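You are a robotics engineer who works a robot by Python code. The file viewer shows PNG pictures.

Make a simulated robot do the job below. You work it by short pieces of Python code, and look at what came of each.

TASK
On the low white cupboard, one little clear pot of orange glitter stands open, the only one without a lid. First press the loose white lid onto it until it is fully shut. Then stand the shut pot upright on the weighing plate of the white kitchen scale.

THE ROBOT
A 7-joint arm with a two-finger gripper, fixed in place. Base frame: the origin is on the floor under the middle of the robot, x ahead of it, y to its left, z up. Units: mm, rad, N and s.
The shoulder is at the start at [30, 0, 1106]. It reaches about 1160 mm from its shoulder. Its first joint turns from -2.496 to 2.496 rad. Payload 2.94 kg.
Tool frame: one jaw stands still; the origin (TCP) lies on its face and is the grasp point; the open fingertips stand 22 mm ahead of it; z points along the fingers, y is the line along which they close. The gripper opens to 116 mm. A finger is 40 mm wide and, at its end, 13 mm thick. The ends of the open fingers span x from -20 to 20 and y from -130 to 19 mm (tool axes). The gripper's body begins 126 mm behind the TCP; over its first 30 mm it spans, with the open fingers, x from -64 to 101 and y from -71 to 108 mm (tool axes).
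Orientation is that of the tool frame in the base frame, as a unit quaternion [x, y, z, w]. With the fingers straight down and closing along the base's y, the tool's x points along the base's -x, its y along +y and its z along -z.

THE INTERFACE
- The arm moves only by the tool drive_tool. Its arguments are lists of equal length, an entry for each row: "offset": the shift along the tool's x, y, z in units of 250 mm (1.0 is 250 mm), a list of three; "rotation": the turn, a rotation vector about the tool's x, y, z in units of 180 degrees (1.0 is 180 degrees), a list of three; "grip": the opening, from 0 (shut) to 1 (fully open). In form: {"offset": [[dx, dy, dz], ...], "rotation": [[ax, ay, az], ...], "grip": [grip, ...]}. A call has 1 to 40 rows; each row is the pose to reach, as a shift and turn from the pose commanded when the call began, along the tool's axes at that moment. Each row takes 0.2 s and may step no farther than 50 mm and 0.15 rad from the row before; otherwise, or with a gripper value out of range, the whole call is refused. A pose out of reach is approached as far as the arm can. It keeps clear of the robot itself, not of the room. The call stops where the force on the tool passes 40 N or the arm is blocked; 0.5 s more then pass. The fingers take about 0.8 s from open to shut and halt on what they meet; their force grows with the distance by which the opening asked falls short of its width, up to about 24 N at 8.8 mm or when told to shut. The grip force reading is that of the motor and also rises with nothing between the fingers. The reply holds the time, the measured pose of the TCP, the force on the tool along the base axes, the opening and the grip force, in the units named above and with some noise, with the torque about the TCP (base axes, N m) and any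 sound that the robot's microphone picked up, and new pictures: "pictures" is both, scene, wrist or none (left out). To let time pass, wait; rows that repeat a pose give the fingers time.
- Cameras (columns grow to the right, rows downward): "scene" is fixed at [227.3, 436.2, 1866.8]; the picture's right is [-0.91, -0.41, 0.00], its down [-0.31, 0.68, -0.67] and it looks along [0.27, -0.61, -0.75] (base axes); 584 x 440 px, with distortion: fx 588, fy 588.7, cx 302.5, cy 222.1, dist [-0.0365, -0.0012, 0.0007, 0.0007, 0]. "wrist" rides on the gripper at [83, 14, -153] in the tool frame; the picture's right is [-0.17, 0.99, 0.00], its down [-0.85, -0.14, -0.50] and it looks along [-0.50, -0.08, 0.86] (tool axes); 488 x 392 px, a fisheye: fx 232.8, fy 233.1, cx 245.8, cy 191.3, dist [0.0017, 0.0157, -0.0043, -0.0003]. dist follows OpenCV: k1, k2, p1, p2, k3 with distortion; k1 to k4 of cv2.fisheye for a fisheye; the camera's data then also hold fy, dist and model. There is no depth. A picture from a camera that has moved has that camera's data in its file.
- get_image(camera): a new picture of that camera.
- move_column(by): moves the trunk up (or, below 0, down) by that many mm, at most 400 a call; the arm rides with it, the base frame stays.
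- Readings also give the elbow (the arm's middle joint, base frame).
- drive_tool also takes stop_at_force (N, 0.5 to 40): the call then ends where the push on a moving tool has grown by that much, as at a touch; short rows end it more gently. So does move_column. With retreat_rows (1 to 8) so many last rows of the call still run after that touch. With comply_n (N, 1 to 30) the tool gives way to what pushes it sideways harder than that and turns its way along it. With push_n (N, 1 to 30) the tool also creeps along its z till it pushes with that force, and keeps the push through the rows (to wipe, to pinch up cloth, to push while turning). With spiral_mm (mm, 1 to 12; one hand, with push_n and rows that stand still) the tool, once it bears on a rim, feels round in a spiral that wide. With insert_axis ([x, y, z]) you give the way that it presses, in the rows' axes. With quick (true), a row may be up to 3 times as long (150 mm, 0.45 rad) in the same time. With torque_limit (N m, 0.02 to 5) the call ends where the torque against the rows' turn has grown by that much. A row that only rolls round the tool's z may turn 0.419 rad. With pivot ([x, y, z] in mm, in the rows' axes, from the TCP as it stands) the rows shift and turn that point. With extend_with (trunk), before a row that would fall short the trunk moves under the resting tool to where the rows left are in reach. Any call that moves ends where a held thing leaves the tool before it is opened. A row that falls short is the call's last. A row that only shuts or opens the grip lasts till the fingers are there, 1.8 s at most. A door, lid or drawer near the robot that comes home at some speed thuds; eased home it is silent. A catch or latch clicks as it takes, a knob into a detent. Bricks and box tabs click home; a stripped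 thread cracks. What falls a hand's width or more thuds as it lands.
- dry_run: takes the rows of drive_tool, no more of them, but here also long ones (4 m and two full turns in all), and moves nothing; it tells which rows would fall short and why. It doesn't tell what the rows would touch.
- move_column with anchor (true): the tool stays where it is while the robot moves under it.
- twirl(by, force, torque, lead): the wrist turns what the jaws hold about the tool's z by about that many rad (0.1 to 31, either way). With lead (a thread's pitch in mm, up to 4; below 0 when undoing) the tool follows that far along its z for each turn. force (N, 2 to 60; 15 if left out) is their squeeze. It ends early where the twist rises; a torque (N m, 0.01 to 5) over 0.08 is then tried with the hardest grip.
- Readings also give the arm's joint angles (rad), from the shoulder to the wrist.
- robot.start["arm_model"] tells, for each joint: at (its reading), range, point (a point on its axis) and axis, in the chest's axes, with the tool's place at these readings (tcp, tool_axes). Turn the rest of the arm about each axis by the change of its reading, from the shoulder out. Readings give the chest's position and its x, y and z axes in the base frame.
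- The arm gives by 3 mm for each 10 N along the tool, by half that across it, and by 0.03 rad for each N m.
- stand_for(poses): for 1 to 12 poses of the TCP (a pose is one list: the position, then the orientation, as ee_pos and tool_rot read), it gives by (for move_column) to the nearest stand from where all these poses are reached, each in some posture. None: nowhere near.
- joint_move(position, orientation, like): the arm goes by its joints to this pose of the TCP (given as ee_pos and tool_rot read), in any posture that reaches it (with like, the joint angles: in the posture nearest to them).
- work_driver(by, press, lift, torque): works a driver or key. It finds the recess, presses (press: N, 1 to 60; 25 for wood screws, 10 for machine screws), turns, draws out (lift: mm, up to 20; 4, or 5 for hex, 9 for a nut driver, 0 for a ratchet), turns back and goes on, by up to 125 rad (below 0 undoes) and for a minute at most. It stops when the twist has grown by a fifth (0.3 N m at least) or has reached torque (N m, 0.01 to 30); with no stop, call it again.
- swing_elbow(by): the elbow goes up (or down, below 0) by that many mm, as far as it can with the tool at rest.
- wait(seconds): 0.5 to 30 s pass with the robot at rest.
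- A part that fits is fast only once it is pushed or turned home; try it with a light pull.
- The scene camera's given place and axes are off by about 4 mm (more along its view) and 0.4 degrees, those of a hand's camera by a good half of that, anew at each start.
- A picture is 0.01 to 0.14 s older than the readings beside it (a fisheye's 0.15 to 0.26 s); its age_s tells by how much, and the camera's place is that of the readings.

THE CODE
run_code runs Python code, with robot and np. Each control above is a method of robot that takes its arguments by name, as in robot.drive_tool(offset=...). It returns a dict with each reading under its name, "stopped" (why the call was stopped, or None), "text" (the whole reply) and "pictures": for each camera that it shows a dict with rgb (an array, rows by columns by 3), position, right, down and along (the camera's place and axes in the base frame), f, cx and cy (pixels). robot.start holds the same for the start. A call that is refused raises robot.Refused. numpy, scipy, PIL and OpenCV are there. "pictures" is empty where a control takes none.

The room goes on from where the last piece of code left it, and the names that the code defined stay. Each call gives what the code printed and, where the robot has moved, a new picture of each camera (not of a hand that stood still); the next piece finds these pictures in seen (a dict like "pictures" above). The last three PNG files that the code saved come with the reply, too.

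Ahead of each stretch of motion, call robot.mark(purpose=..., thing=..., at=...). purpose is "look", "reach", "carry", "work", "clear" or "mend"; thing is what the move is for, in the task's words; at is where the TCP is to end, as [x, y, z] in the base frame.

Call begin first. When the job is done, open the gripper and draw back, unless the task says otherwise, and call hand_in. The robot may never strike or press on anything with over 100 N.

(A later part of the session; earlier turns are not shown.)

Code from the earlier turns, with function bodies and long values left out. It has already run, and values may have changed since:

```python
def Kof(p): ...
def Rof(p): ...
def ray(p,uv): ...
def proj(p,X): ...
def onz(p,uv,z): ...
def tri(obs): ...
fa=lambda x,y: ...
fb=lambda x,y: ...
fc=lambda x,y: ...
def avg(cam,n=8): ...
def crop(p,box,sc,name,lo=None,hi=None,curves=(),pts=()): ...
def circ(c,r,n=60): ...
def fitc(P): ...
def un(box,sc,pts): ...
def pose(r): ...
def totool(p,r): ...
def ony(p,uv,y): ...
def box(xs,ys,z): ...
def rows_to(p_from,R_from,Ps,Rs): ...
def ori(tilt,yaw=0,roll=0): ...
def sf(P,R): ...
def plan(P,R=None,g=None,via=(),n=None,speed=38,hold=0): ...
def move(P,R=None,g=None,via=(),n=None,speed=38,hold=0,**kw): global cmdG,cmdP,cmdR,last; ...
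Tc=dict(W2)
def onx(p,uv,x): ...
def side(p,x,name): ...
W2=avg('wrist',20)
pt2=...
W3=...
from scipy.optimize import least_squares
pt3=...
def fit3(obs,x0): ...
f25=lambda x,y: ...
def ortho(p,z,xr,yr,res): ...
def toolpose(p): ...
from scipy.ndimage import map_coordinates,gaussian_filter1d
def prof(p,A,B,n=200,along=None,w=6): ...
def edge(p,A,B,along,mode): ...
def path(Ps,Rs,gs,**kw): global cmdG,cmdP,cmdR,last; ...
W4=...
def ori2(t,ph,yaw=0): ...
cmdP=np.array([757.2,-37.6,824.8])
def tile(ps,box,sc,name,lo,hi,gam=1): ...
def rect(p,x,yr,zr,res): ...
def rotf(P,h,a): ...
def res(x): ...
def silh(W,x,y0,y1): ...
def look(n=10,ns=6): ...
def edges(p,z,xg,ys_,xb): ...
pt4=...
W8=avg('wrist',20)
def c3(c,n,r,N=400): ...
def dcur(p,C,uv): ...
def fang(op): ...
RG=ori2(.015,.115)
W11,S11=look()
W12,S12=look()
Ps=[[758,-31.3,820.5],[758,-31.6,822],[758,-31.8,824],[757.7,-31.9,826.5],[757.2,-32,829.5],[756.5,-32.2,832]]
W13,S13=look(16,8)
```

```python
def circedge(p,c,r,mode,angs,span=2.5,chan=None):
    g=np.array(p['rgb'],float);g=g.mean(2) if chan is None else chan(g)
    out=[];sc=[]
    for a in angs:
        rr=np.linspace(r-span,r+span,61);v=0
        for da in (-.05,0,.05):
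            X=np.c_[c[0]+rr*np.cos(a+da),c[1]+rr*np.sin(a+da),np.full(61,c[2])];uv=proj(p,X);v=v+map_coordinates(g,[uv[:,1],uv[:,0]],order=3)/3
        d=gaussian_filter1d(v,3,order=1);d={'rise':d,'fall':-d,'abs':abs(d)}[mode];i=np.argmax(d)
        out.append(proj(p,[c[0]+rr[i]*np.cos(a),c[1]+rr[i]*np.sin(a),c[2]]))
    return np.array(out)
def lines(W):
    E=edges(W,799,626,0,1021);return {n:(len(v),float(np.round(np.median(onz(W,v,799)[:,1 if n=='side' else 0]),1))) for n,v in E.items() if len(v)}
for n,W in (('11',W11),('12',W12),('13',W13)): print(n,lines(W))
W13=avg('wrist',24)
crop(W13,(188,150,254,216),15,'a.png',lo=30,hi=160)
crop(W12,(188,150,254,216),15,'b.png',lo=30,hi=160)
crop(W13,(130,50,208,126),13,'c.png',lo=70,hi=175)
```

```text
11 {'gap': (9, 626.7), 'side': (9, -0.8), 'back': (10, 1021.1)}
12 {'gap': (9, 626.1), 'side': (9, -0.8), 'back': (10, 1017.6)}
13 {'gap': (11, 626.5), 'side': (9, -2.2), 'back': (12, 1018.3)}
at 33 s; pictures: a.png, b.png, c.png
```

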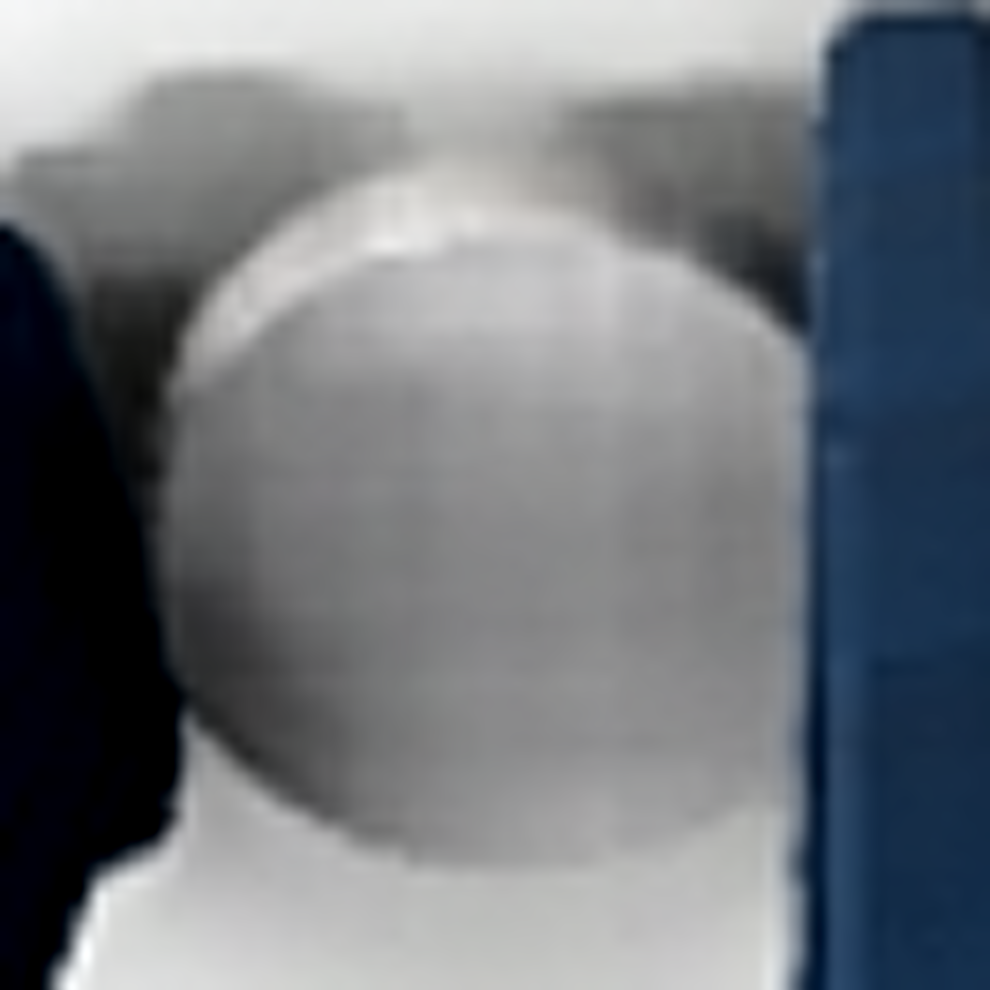

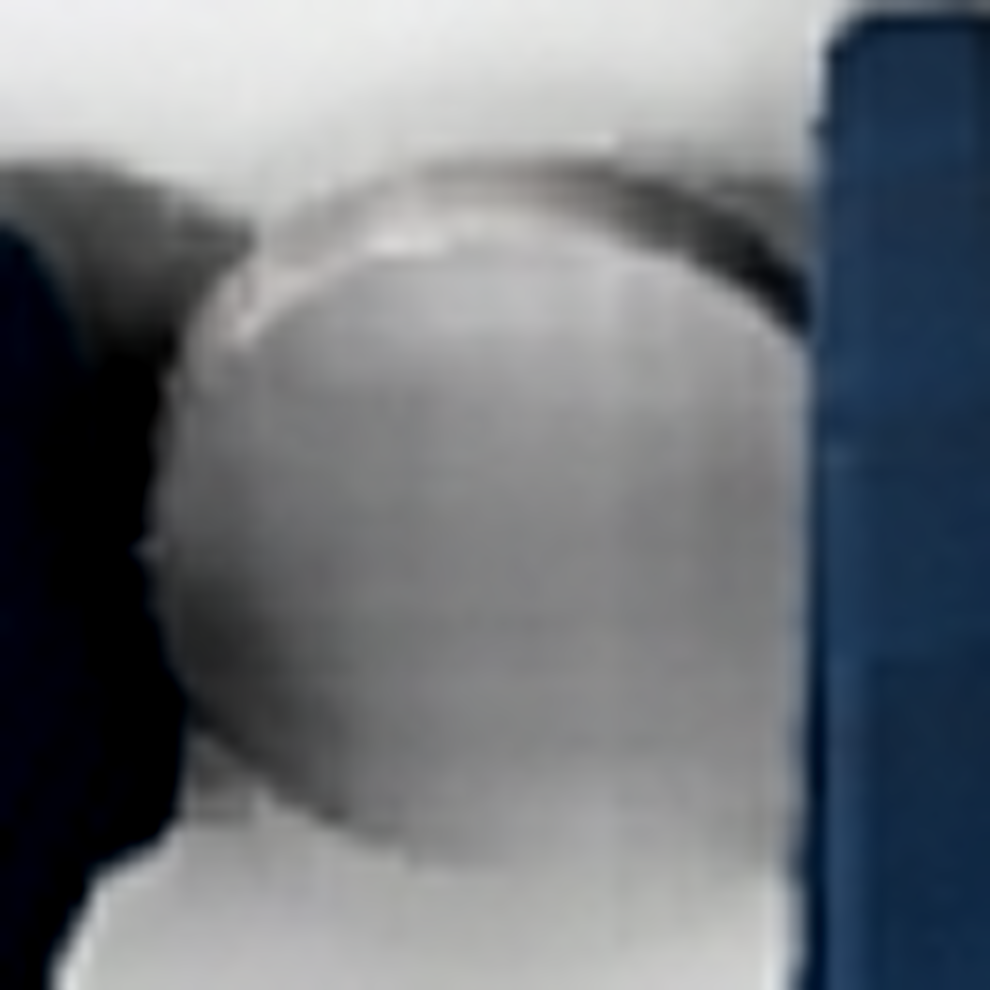

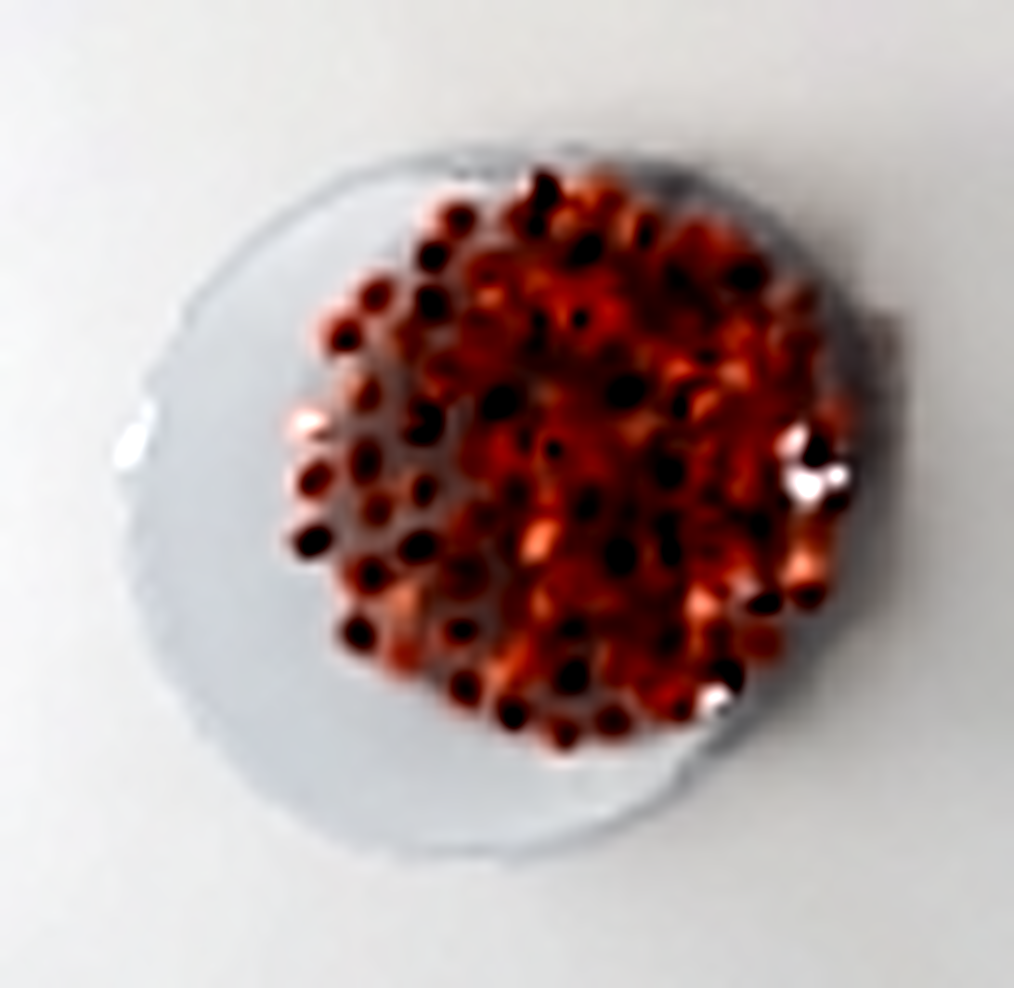

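```python
def campose(W,P,R):
    q=dict(W);q['position']=np.array(P)+R.apply(Tc['position'])
    M=R.as_matrix()@Rof(Tc);q['right'],q['down'],q['along']=M.T;return q
lbH=un((188,150),15,[(520,158),(620,170),(710,205),(785,262),(420,168),(330,203),(250,266),(190,340)])
ltH=un((188,150),15,[(195,715),(260,785),(340,835),(430,864),(520,873),(620,864),(710,833),(765,800)])
RH=ori2(.0175,.1085);PH=np.array([758,-33,822.2]);V=campose(W12,PH,RH)
def f(x): return np.r_[dcur(V,circ([x[0],x[1],799],x[2],400),lbH),dcur(V,circ([x[0],x[1],799+x[3]],x[2],400),ltH)]
o=least_squares(f,[764,-52,20.5,8]);print(o.x,np.std(o.fun))
o2=least_squares(lambda x:f([x[0],x[1],20.5,x[2]]),[764,-52,8]);print(o2.x,np.std(o2.fun))
Lb=RH.inv().apply(np.r_[o2.x[:2],799]-PH);print('lid bottom centre in tool',Lb,'world offset',RH.apply(Lb))
pt13=un((130,50),13,[(450,150),(350,172),(260,228),(180,320),(130,420),(122,540),(150,650),(215,755),(310,832),(420,862),(520,863),(620,832),(700,775)])
pt8=un((132,44),13,[(510,152),(400,168),(300,222),(210,315),(150,420),(127,540),(150,670),(220,790),(320,878),(440,922),(560,920),(670,880),(760,815)])
for n,W,pt in (('2',W2,pt2),('3',W3,pt3[:12]),('4',W4,pt4[:12]),('8',W8,pt8),('13',W13,pt13)):
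    L=lines(W)
    for z in (826,829):
        c,r_,e=fitc(onz(W,pt,z));print(n,z,c,round(r_,2),round(e,2),'rel',c-[L['gap'][1],L['side'][1]])
P13,R13=toolpose(W13);print('lid now',P13+R13.apply(Lb))
```

```text
[763.76 -51.81  20.85   7.43] 0.15284568193593986
[763.34 -51.78   8.61] 0.16376977639685897
lid bottom centre in tool [ -4.97 -21.18  21.12] world offset [  5.34 -18.78 -23.2 ]
2 826 [676.87 -71.62] 19.43 0.25 rel [ 51.47 -70.82]
2 829 [675.41 -72.12] 19.17 0.25 rel [ 50.01 -71.32]
3 826 [675.39 -72.25] 18.77 0.13 rel [ 49.19 -71.85]
3 829 [675.29 -71.12] 18.42 0.13 rel [ 49.09 -70.72]
4 826 [675.43 -74.43] 19.1 0.32 rel [ 49.83 -72.43]
4 829 [675.27 -73.36] 18.71 0.32 rel [ 49.67 -71.36]
8 826 [675.   -72.08] 18.97 0.16 rel [ 49.3  -71.88]
8 829 [674.94 -71.48] 18.58 0.16 rel [ 49.24 -71.28]
13 826 [676.14 -73.92] 18.94 0.12 rel [ 49.64 -71.72]
13 829 [676.05 -73.21] 18.58 0.12 rel [ 49.55 -71.01]
lid now [762.6  -52.72 808.84]
at 33 s; pictures: none, as the robot has not moved
```

```python
RC=ori2(.017,.108)
a,_,_,Ps=plan([669.8,-52.6,859.5],RC,via=[[747,-34.5,852],[716,-42,866]],n=12);print(Ps)
if 'every row' in robot.dry_run(**a)['text']:
    r14=move([669.8,-52.6,859.5],RC,via=[[747,-34.5,852],[716,-42,866]],n=12)
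    W14,S14=look(24,10);print(lines(W14))
    crop(W14,(180,130,262,216),12,'a.png',lo=30,hi=160)
    crop(S14,(160,275,250,360),11,'b.png')
```

```text
[[755.81 -32.37 834.02]
 [753.82 -32.85 839.53]
 [750.2  -33.72 847.33]
 [743.68 -35.31 855.39]
 [733.4  -37.81 861.69]
 [720.67 -40.89 865.36]
 [707.66 -43.96 866.37]
 [695.7  -46.73 865.4 ]
 [685.34 -49.09 863.46]
 [677.15 -50.94 861.46]
 [671.75 -52.16 860.03]
 [669.8  -52.6  859.5 ]]
time: 35.3
ee_pos: [670.3, -51.9, 860.5]
tool_rot: [-0.002, 0.998, 0.055, 0.01]
wrist_force: [-0.1, 0.1, 0.2]
wrist_torque: [0.03, -0.03, -0.01]
grip_width: 40.5
grasp_force: 6.3
joint angles: [0.143, 0.428, -0.002, 0.234, 0.141, 0.307, -0.229]
elbow: [497.6, -67.1, 1322.2]
joints allow a turn about the tool's z of: [3.316, -3.142]
trunk travel left (down, up): [-287.0, 203.0]
chest position: [3.0, -0.2, 1192.7]
chest axes: [[1.0, 0.0, -0.0024], [0.0, 1.0, 0.0004], [0.0024, -0.0004, 1.0]]
cam-derived TCP [670.25 -52.45 858.94] [0.1101, -0.0185, 0.0036]
{'gap': (17, 622.7), 'side': (7, -1.2), 'back': (11, 1009.8)}
at 35 s; pictures: scene, wrist, a.png, b.png
```

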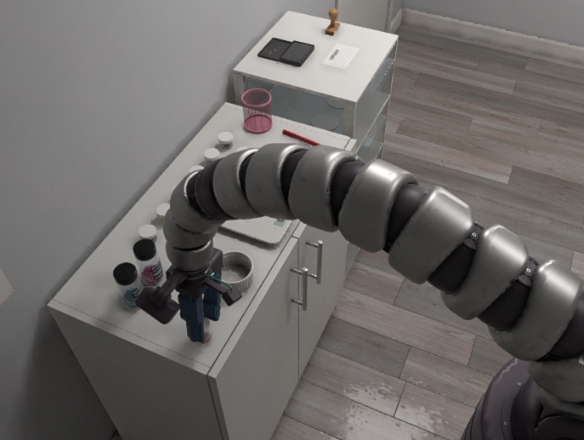

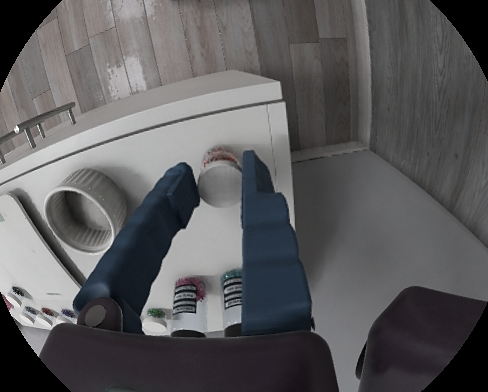

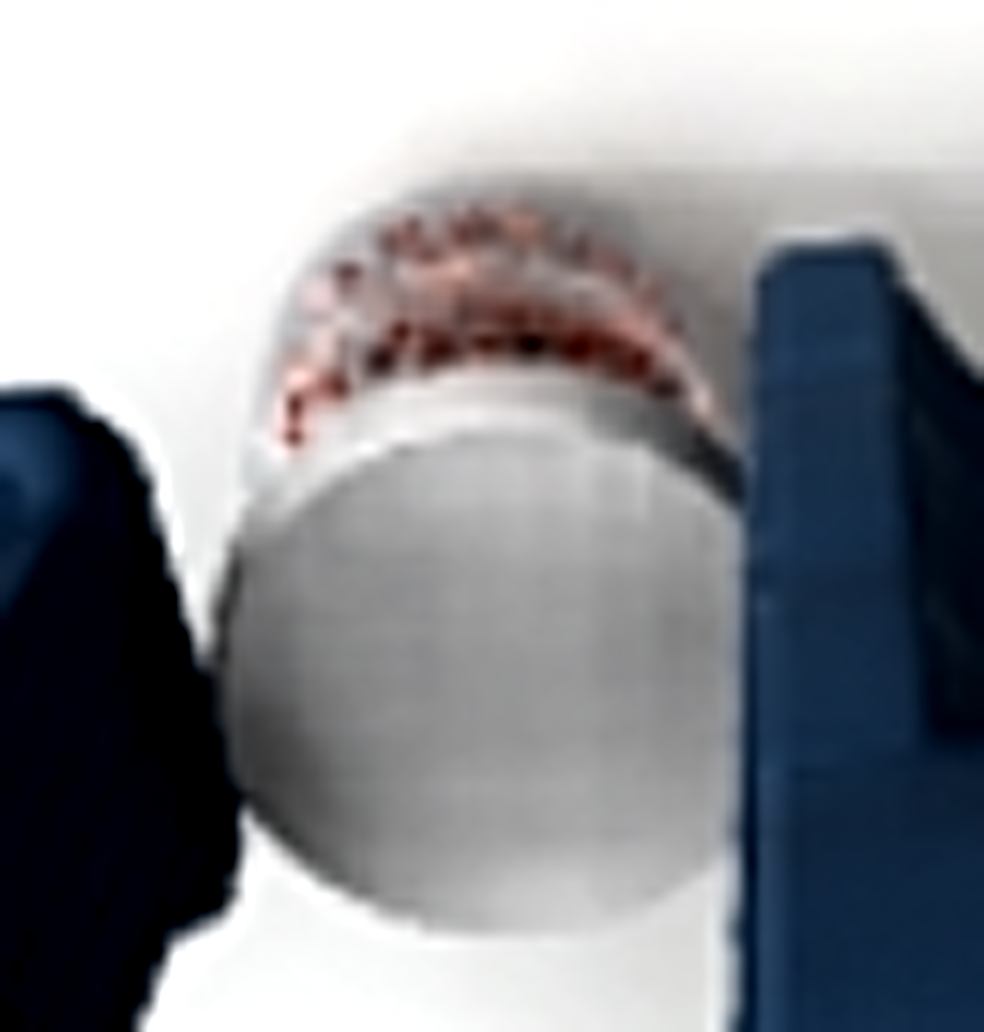

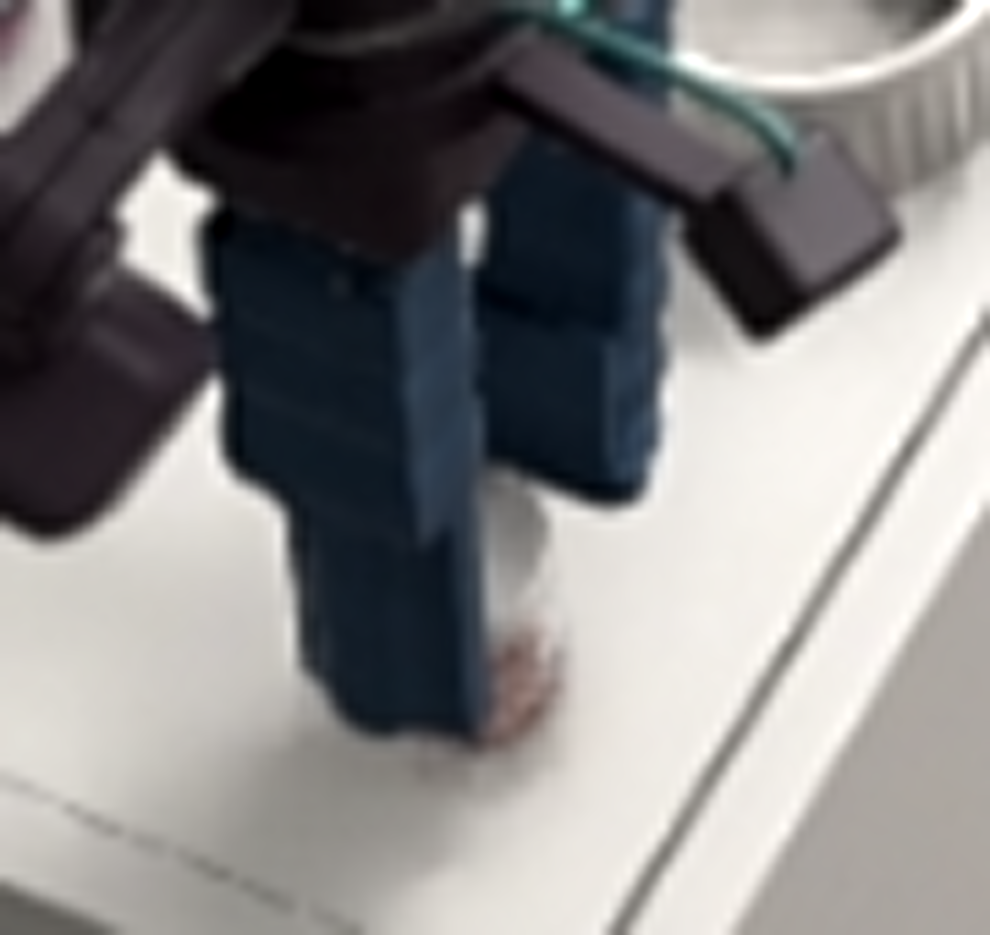

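```python
P14,R14=toolpose(W14);lid=P14+R14.apply(Lb);print('lid',lid)
bx=(192,138,250,184)
crop(W14,bx,18,'a.png',lo=50,hi=175)
crop(W14,bx,18,'b.png',lo=50,hi=175,curves=[proj(W14,circ([672.2,-72.3,829],18.7,120)),proj(W14,circ([672.2,-72.3,799],18.3,120)),proj(W14,circ(lid,20.5,120))])
crop(W2,(268,118,322,170),18,'c.png',lo=50,hi=175,curves=[proj(W2,circ([675.4,-72.1,829],18.7,120)),proj(W2,circ([675.4,-72.1,799],18.3,120))])
E=edges(W14,799,623,0,1012)
for k,v in E.items(): print(k,onz(W14,v,799)[:,:2].round(1).tolist())
```

```text
lid [675.71 -71.17 835.72]
gap [[622.6, -340.0], [622.7, -320.0], [622.8, -300.0], [622.5, -280.0], [622.7, -260.0], [622.7, -240.0], [622.7, -220.0], [622.8, -200.0], [622.7, -180.0], [622.7, -160.0], [622.5, -140.0], [622.6, -120.0], [622.5, -100.0], [622.5, -80.0], [622.7, -60.0], [622.5, -40.0]]
side [[640.0, -1.4], [655.0, -1.4], [670.0, -1.1], [685.0, -1.2], [700.0, -1.6], [715.0, -1.2], [730.0, -1.0]]
back [[1012.5, -760.0], [1009.3, -745.0], [1012.4, -730.0], [1008.6, -715.0], [1013.1, -700.0], [1008.6, -685.0], [1012.8, -670.0], [1009.7, -655.0], [1019.8, -640.0], [998.8, -250.0], [1009.8, -175.0], [1008.6, -160.0]]
at 35 s; pictures: a.png, b.png, c.png
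```

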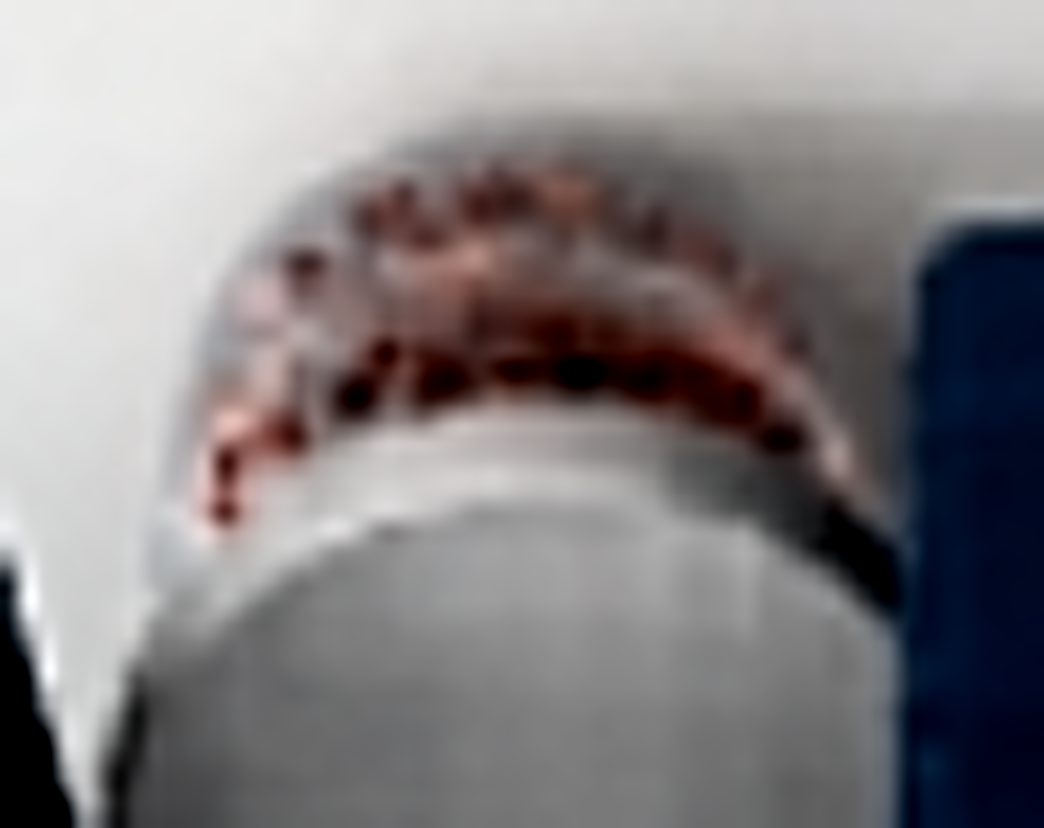

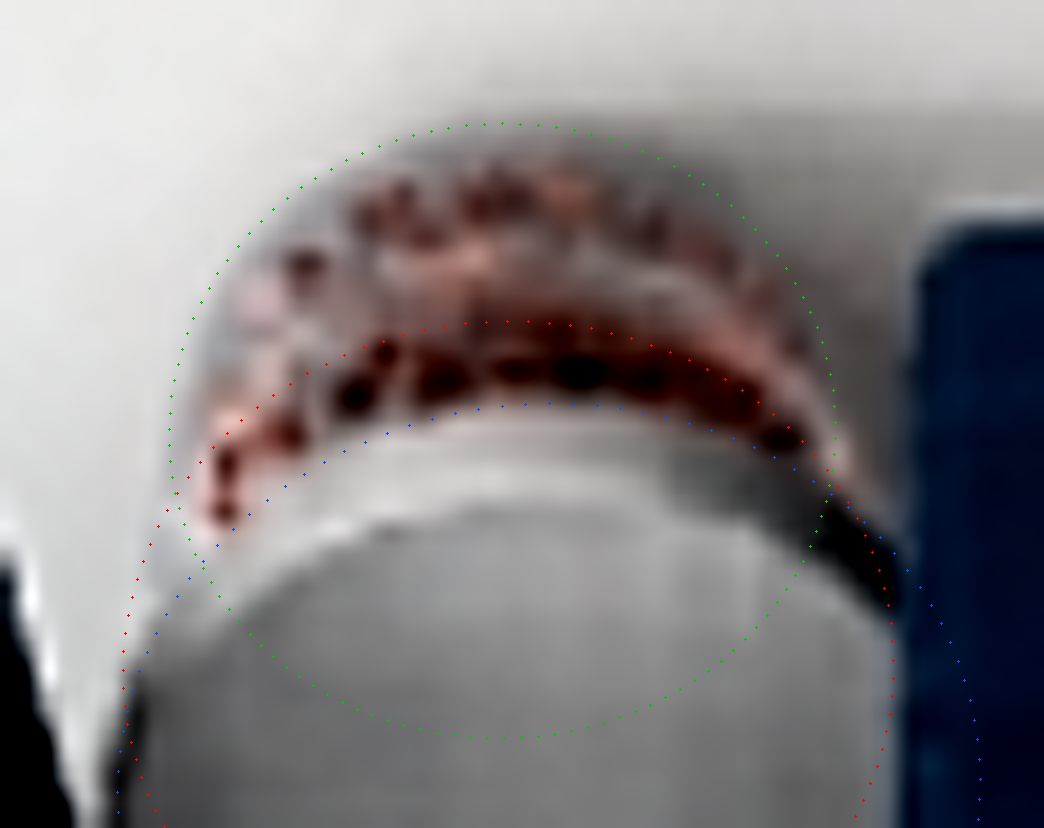

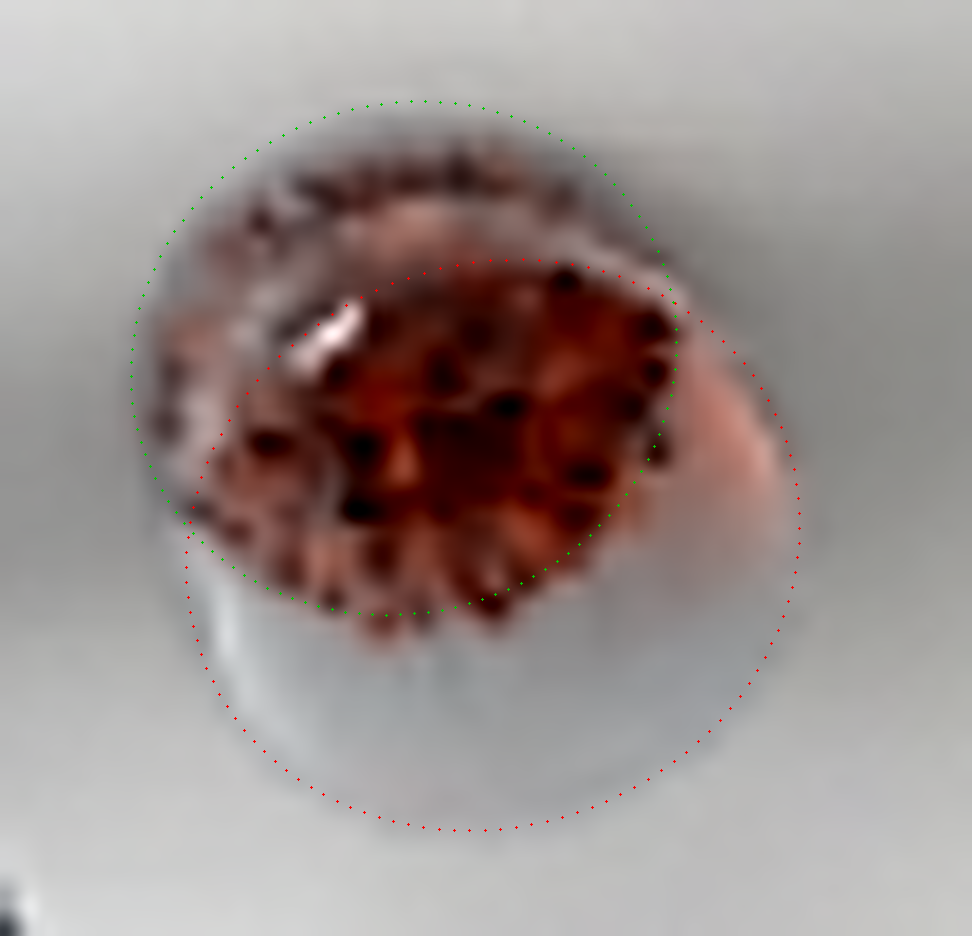

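```python
robot.mark(purpose='carry',thing='loose white lid',at=[667,-53,848])
r15=move(cmdP+[-3.2,-.8,-5.5],RC,n=4,hold=1)
W15,S15=look(24,10);print(lines(W15))
P15,R15=toolpose(W15);lid=P15+R15.apply(Lb);print('lid',lid)
L=lines(W15);pc=np.array([L['gap'][1]+49.5,L['side'][1]-71.0]);print('pot by edges',pc)
crop(W15,bx,18,'a.png',lo=50,hi=175)
crop(W15,bx,18,'b.png',lo=50,hi=175,curves=[proj(W15,circ([*pc,829],19.1,120)),proj(W15,circ([*pc,799],18.3,120)),proj(W15,circ(lid,20.5,120))])
```

```text
time: 36.4
ee_pos: [665.8, -54.2, 855.0]
tool_rot: [-0.002, 0.998, 0.055, 0.01]
wrist_force: [-0.4, -0.2, -0.1]
wrist_torque: [0.01, -0.01, 0.0]
grip_width: 40.5
grasp_force: 6.5
joint angles: [0.145, 0.429, 0.0, 0.237, 0.141, 0.302, -0.234]
elbow: [498.8, -67.8, 1319.3]
joints allow a turn about the tool's z of: [3.316, -3.142]
trunk travel left (down, up): [-287.0, 203.0]
chest position: [3.0, -0.2, 1192.7]
chest axes: [[1.0, 0.0, -0.0024], [0.0, 1.0, 0.0004], [0.0024, -0.0004, 1.0]]
cam-derived TCP [666.64 -54.37 853.43] [0.1103, -0.0185, 0.0029]
{'gap': (16, 624.8), 'side': (9, -1.7), 'back': (10, 1016.1)}
lid [672.08 -73.09 830.2 ]
pot by edges [674.3 -72.7]
at 36 s; pictures: scene, wrist, a.png, b.png
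```

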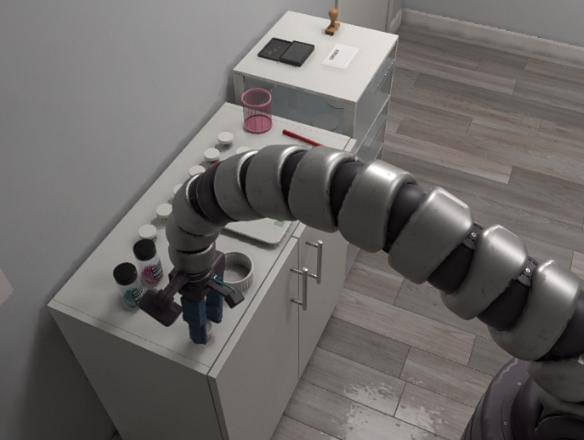

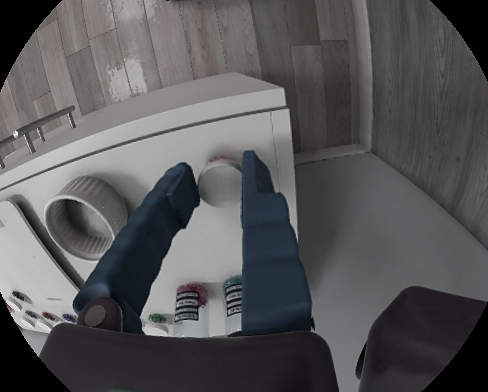

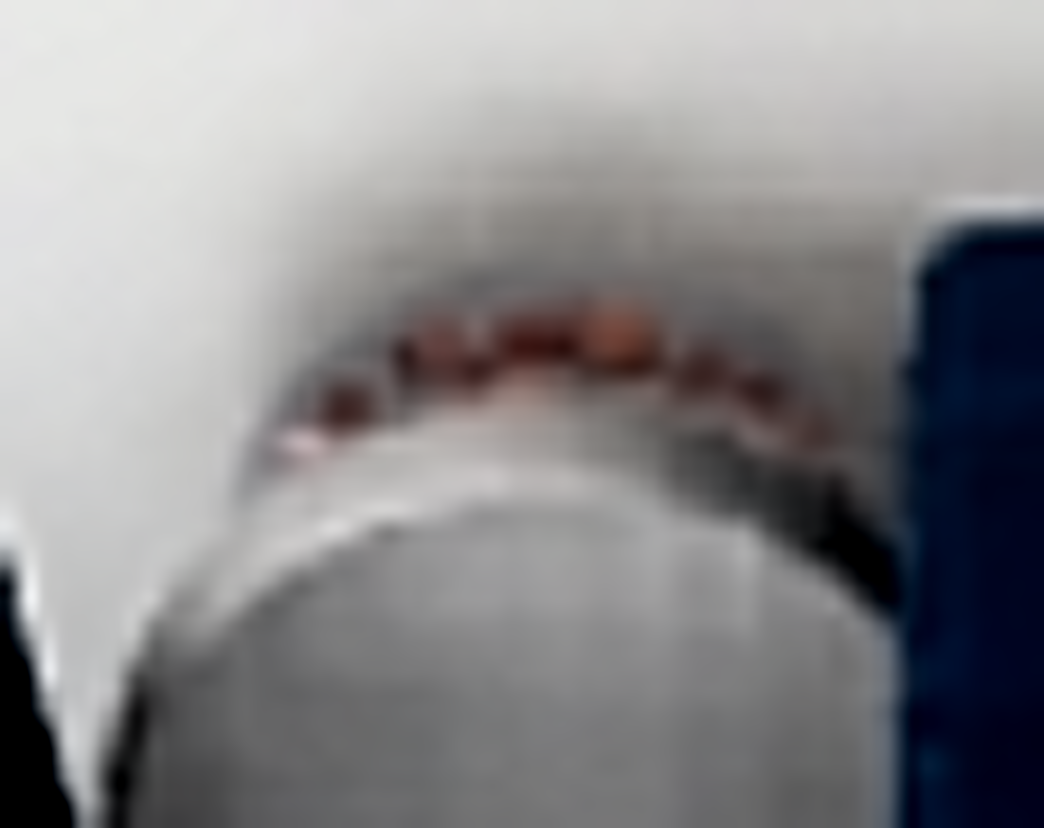

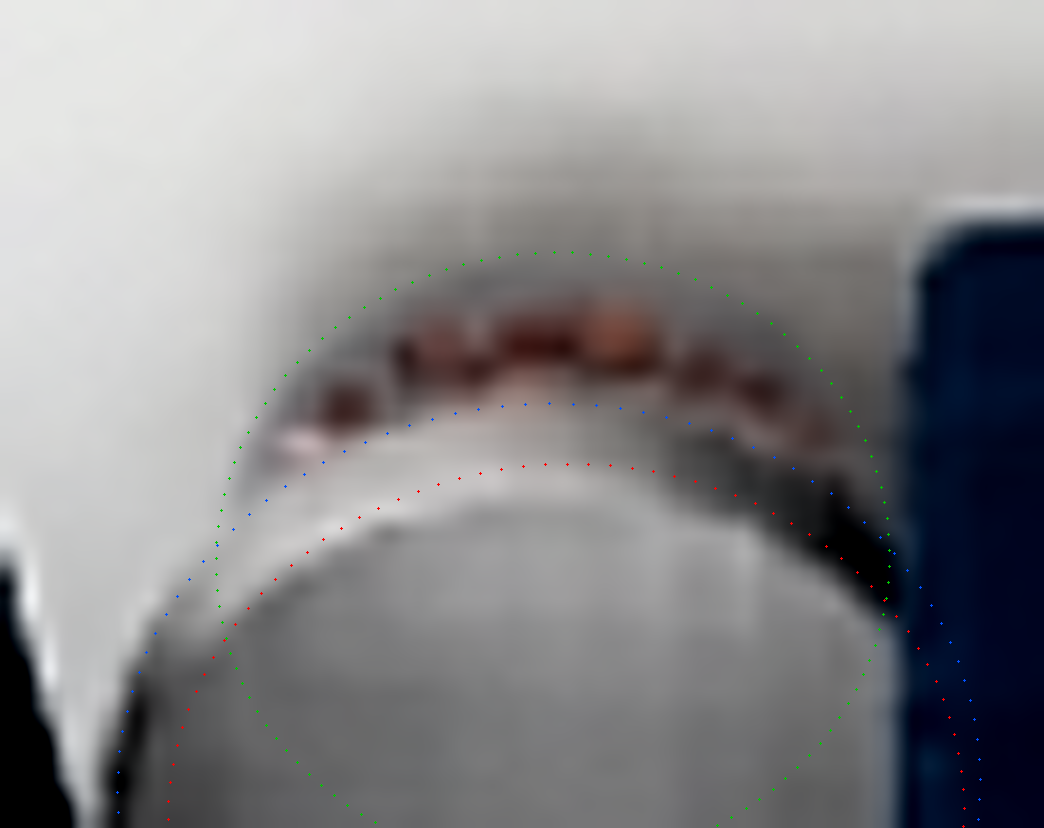

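```python
r16=move(cmdP+[2.3,.4,0],RC,n=2,hold=2)
def chk():
    W,S=look(20,8);P,R=toolpose(W);lid=P+R.apply(Lb);L=lines(W);pc=np.array([L['gap'][1]+49.5,L['side'][1]-71.0])
    print(L,'lid',lid,'pot by edges',pc,'need',pc-lid[:2])
    crop(W,(185,135,257,215),13,'a.png',lo=40,hi=175,curves=[proj(W,circ([*pc,829],19.1,60)),proj(W,circ([*pc,799],18.3,60)),proj(W,circ(lid,20.5,60)),proj(W,circ(lid+[0,0,8.6],20.5,60))])
    return W,S
W16,S16=chk()
```

```text
time: 37.3
ee_pos: [667.6, -53.2, 854.3]
tool_rot: [-0.002, 0.998, 0.055, 0.01]
wrist_force: [-0.2, -0.5, -1.7]
mean force: [-0.06, -0.16, -0.02]
wrist_torque: [-0.01, 0.01, 0.01]
grip_width: 40.5
grasp_force: 6.2
joint angles: [0.143, 0.431, -0.002, 0.236, 0.141, 0.304, -0.23]
elbow: [499.6, -68.2, 1316.7]
joints allow a turn about the tool's z of: [3.316, -3.142]
trunk travel left (down, up): [-287.0, 203.0]
chest position: [2.9, -0.2, 1192.8]
chest axes: [[1.0, 0.0, -0.0024], [0.0, 1.0, 0.0004], [0.0024, -0.0004, 1.0]]
cam-derived TCP [667.96 -54.11 853.24] [0.1088, -0.0186, 0.004]
{'gap': (16, 624.2), 'side': (9, -1.6), 'back': (11, 1019.1)} lid [673.43 -72.86 830.04] pot by edges [673.7 -72.6] need [0.27 0.26]
at 37 s; pictures: scene, wrist, a.png
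```

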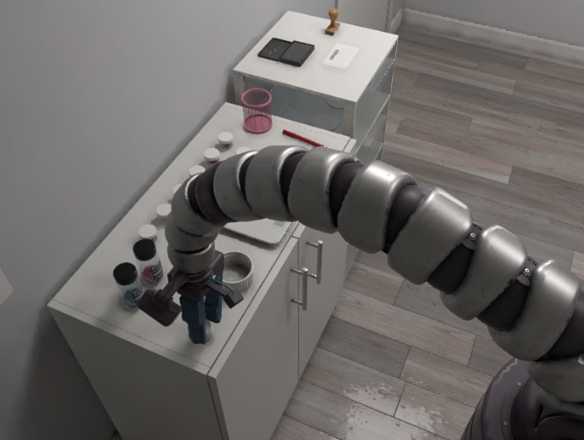

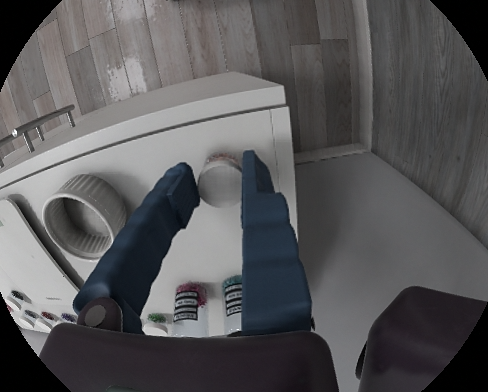

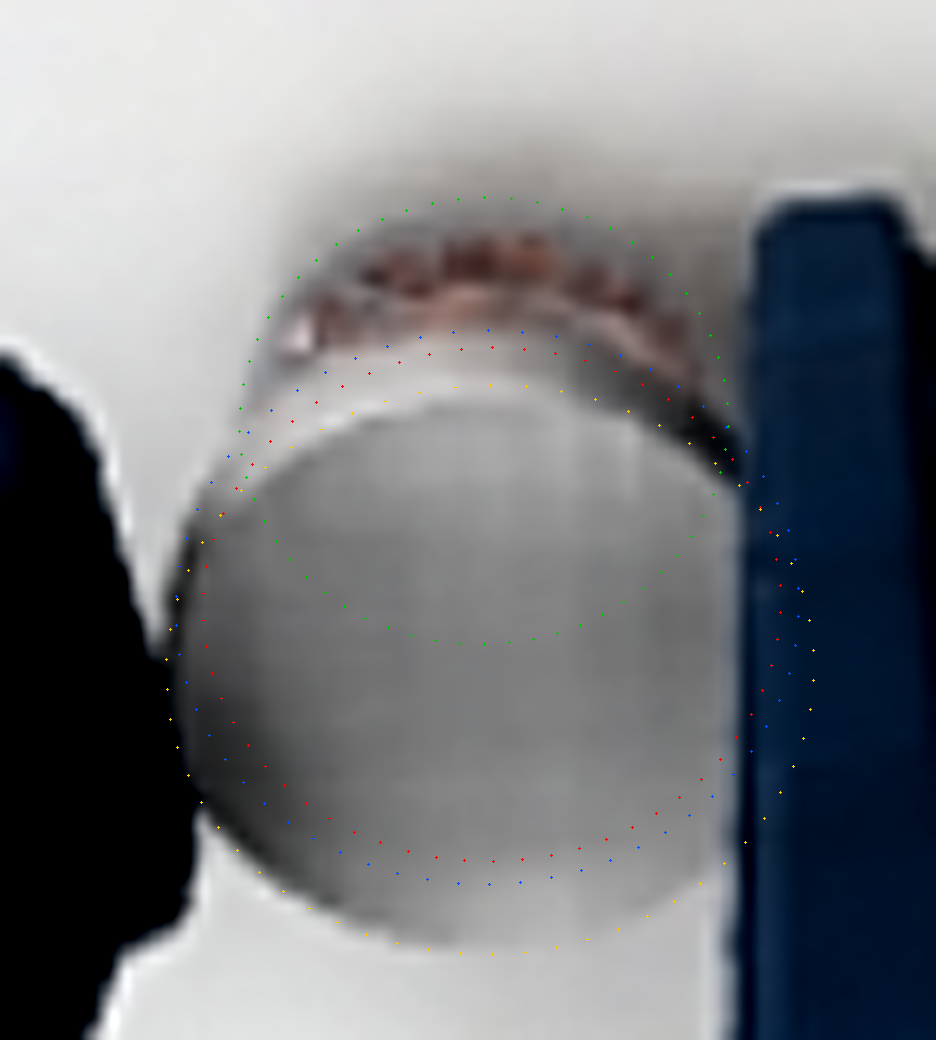

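```python
robot.mark(purpose='work',thing='white lid onto the orange glitter pot',at=[669,-53,846])
c0=cmdP+[.5,.3,0];print(c0)
Ps=[c0+[0,0,-z] for z in np.arange(.6,11,.8)]
r17=path(Ps,[RC]*len(Ps),[.332]*len(Ps),stop_at_force=3.5)
W17,S17=chk()
crop(S17,(160,275,250,360),11,'b.png')
```

```text
[669.4 -52.7 854. ]
time: 39.2
ee_pos: [669.0, -52.0, 853.7]
tool_rot: [-0.002, 0.998, 0.055, 0.01]
wrist_force: [0.3, -0.1, 1.0]
wrist_torque: [-0.02, -0.04, -0.03]
grip_width: 40.5
grasp_force: 6.5
joint angles: [0.143, 0.433, -0.002, 0.232, 0.141, 0.304, -0.229]
elbow: [501.2, -66.8, 1318.4]
joints allow a turn about the tool's z of: [3.316, -3.142]
trunk travel left (down, up): [-287.0, 203.0]
chest position: [2.8, -0.2, 1192.8]
chest axes: [[1.0, 0.0, -0.0023], [0.0, 1.0, 0.0003], [0.0023, -0.0003, 1.0]]
stopped in row 7: the force on the tool changed by as much as was asked; the commanded pose now lies on the row's line, as far along as the tool got
cam-derived TCP [669.21 -52.94 850.65] [0.1089, -0.0162, 0.0058]
{'gap': (16, 625.7), 'side': (9, -1.8), 'back': (10, 1016.4)} lid [674.66 -71.68 827.43] pot by edges [675.2 -72.8] need [ 0.54 -1.12]
at 39 s; pictures: scene, wrist, a.png, b.png
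```

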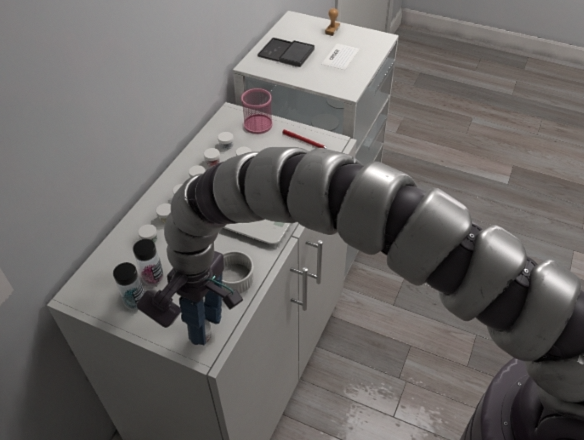

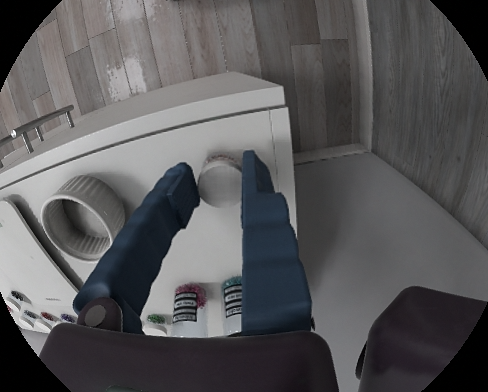

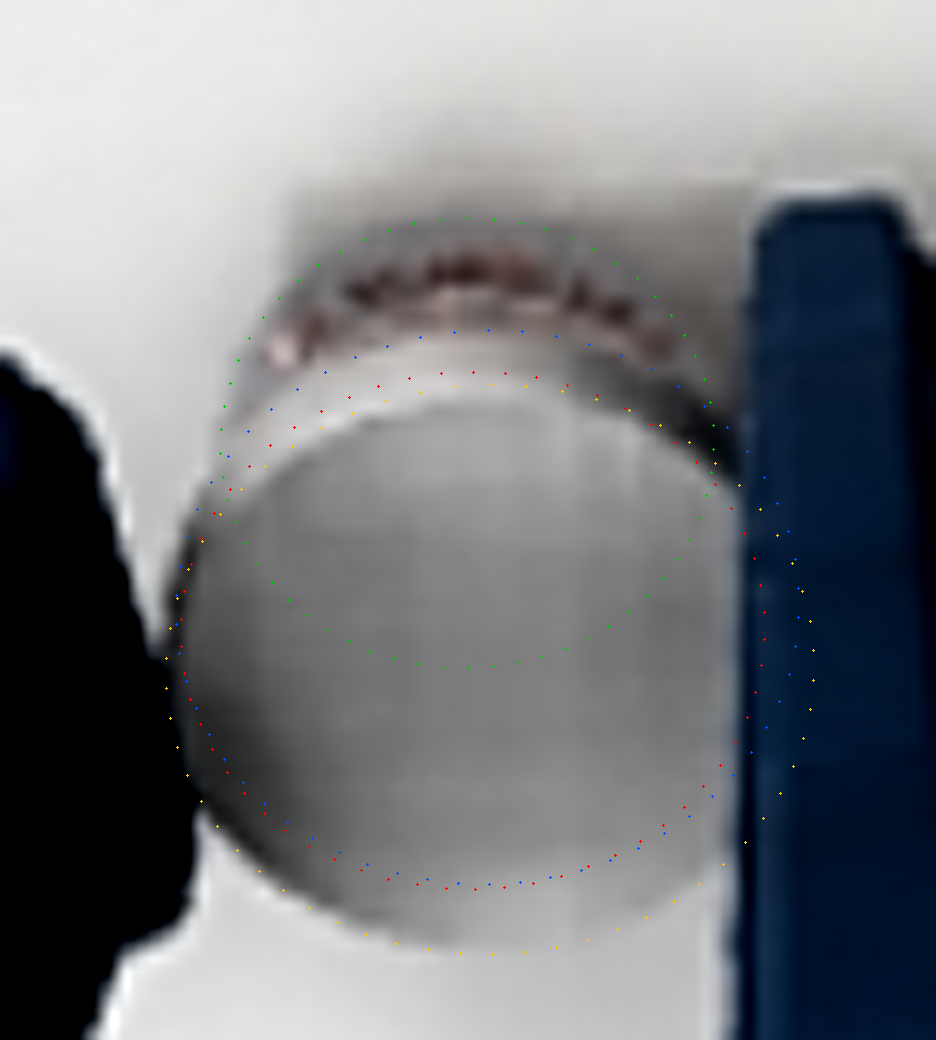

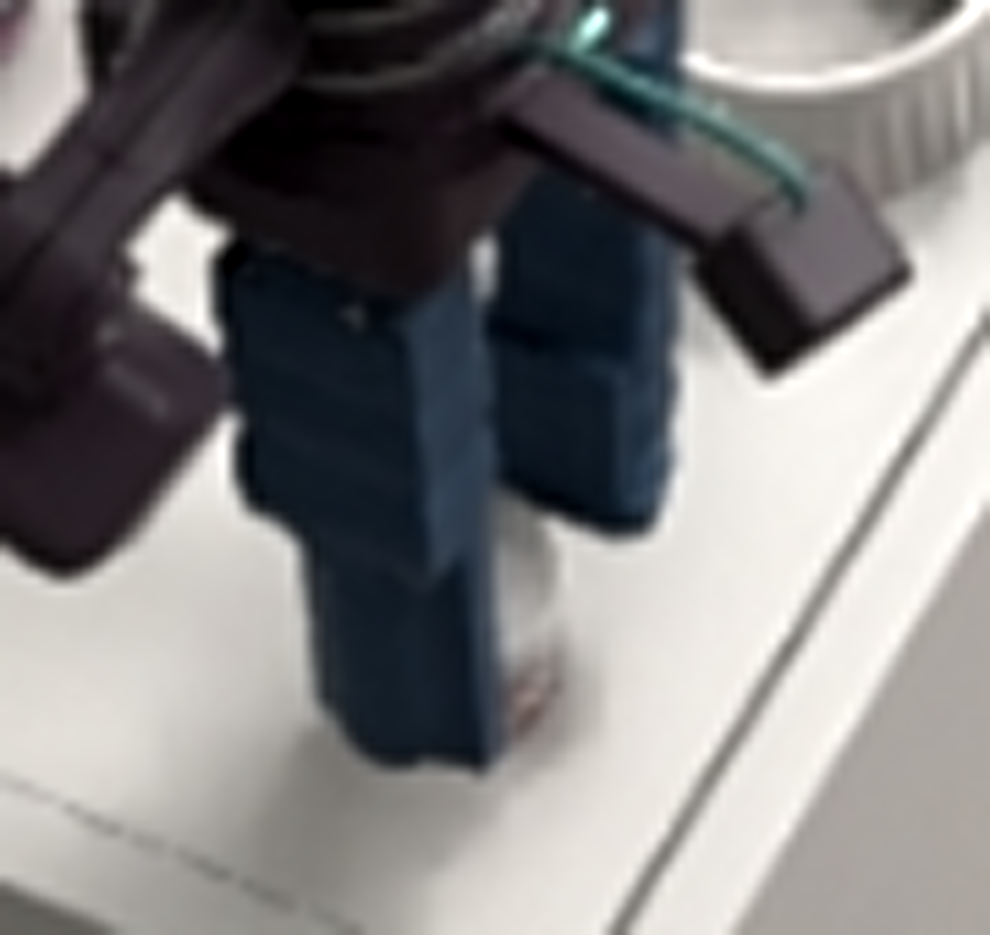

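```python
cmdP=np.array([669.4,-52.7,851.3]);cmdR=RC
c1=cmdP+[.3,-.9,0]
Ps=[c1+[0,0,z] for z in (.3,.3,-.7,-1.6,-2.5,-3.2,-3.2,-3.2,-3.2)]
r18=path(Ps,[RC]*9,[.332,.332,.332,.332,.30,.30,.30,.30,.30])
W18,S18=chk()
```

```text
time: 41.3
ee_pos: [670.4, -54.6, 852.4]
tool_rot: [-0.001, 0.999, 0.053, 0.01]
wrist_force: [-1.1, 0.0, 7.1]
mean force: [-0.35, -0.04, 6.43]
wrist_torque: [-0.1, -0.04, 0.01]
grip_width: 40.5
grasp_force: 12.7
joint angles: [0.143, 0.435, -0.002, 0.23, 0.138, 0.305, -0.227]
elbow: [501.7, -67.3, 1314.2]
joints allow a turn about the tool's z of: [3.316, -3.142]
trunk travel left (down, up): [-287.0, 203.0]
chest position: [2.3, -1.3, 1192.8]
chest axes: [[1.0, 0.0, -0.002], [0.0, 1.0, 0.0003], [0.002, -0.0003, 1.0]]
cam-derived TCP [671.01 -53.06 851.62] [0.1068, -0.0195, 0.0036]
{'gap': (16, 625.7), 'side': (9, -0.4), 'back': (11, 1019.9)} lid [676.49 -71.86 828.46] pot by edges [675.2 -71.4] need [-1.29  0.46]
at 41 s; pictures: scene, wrist, a.png
```

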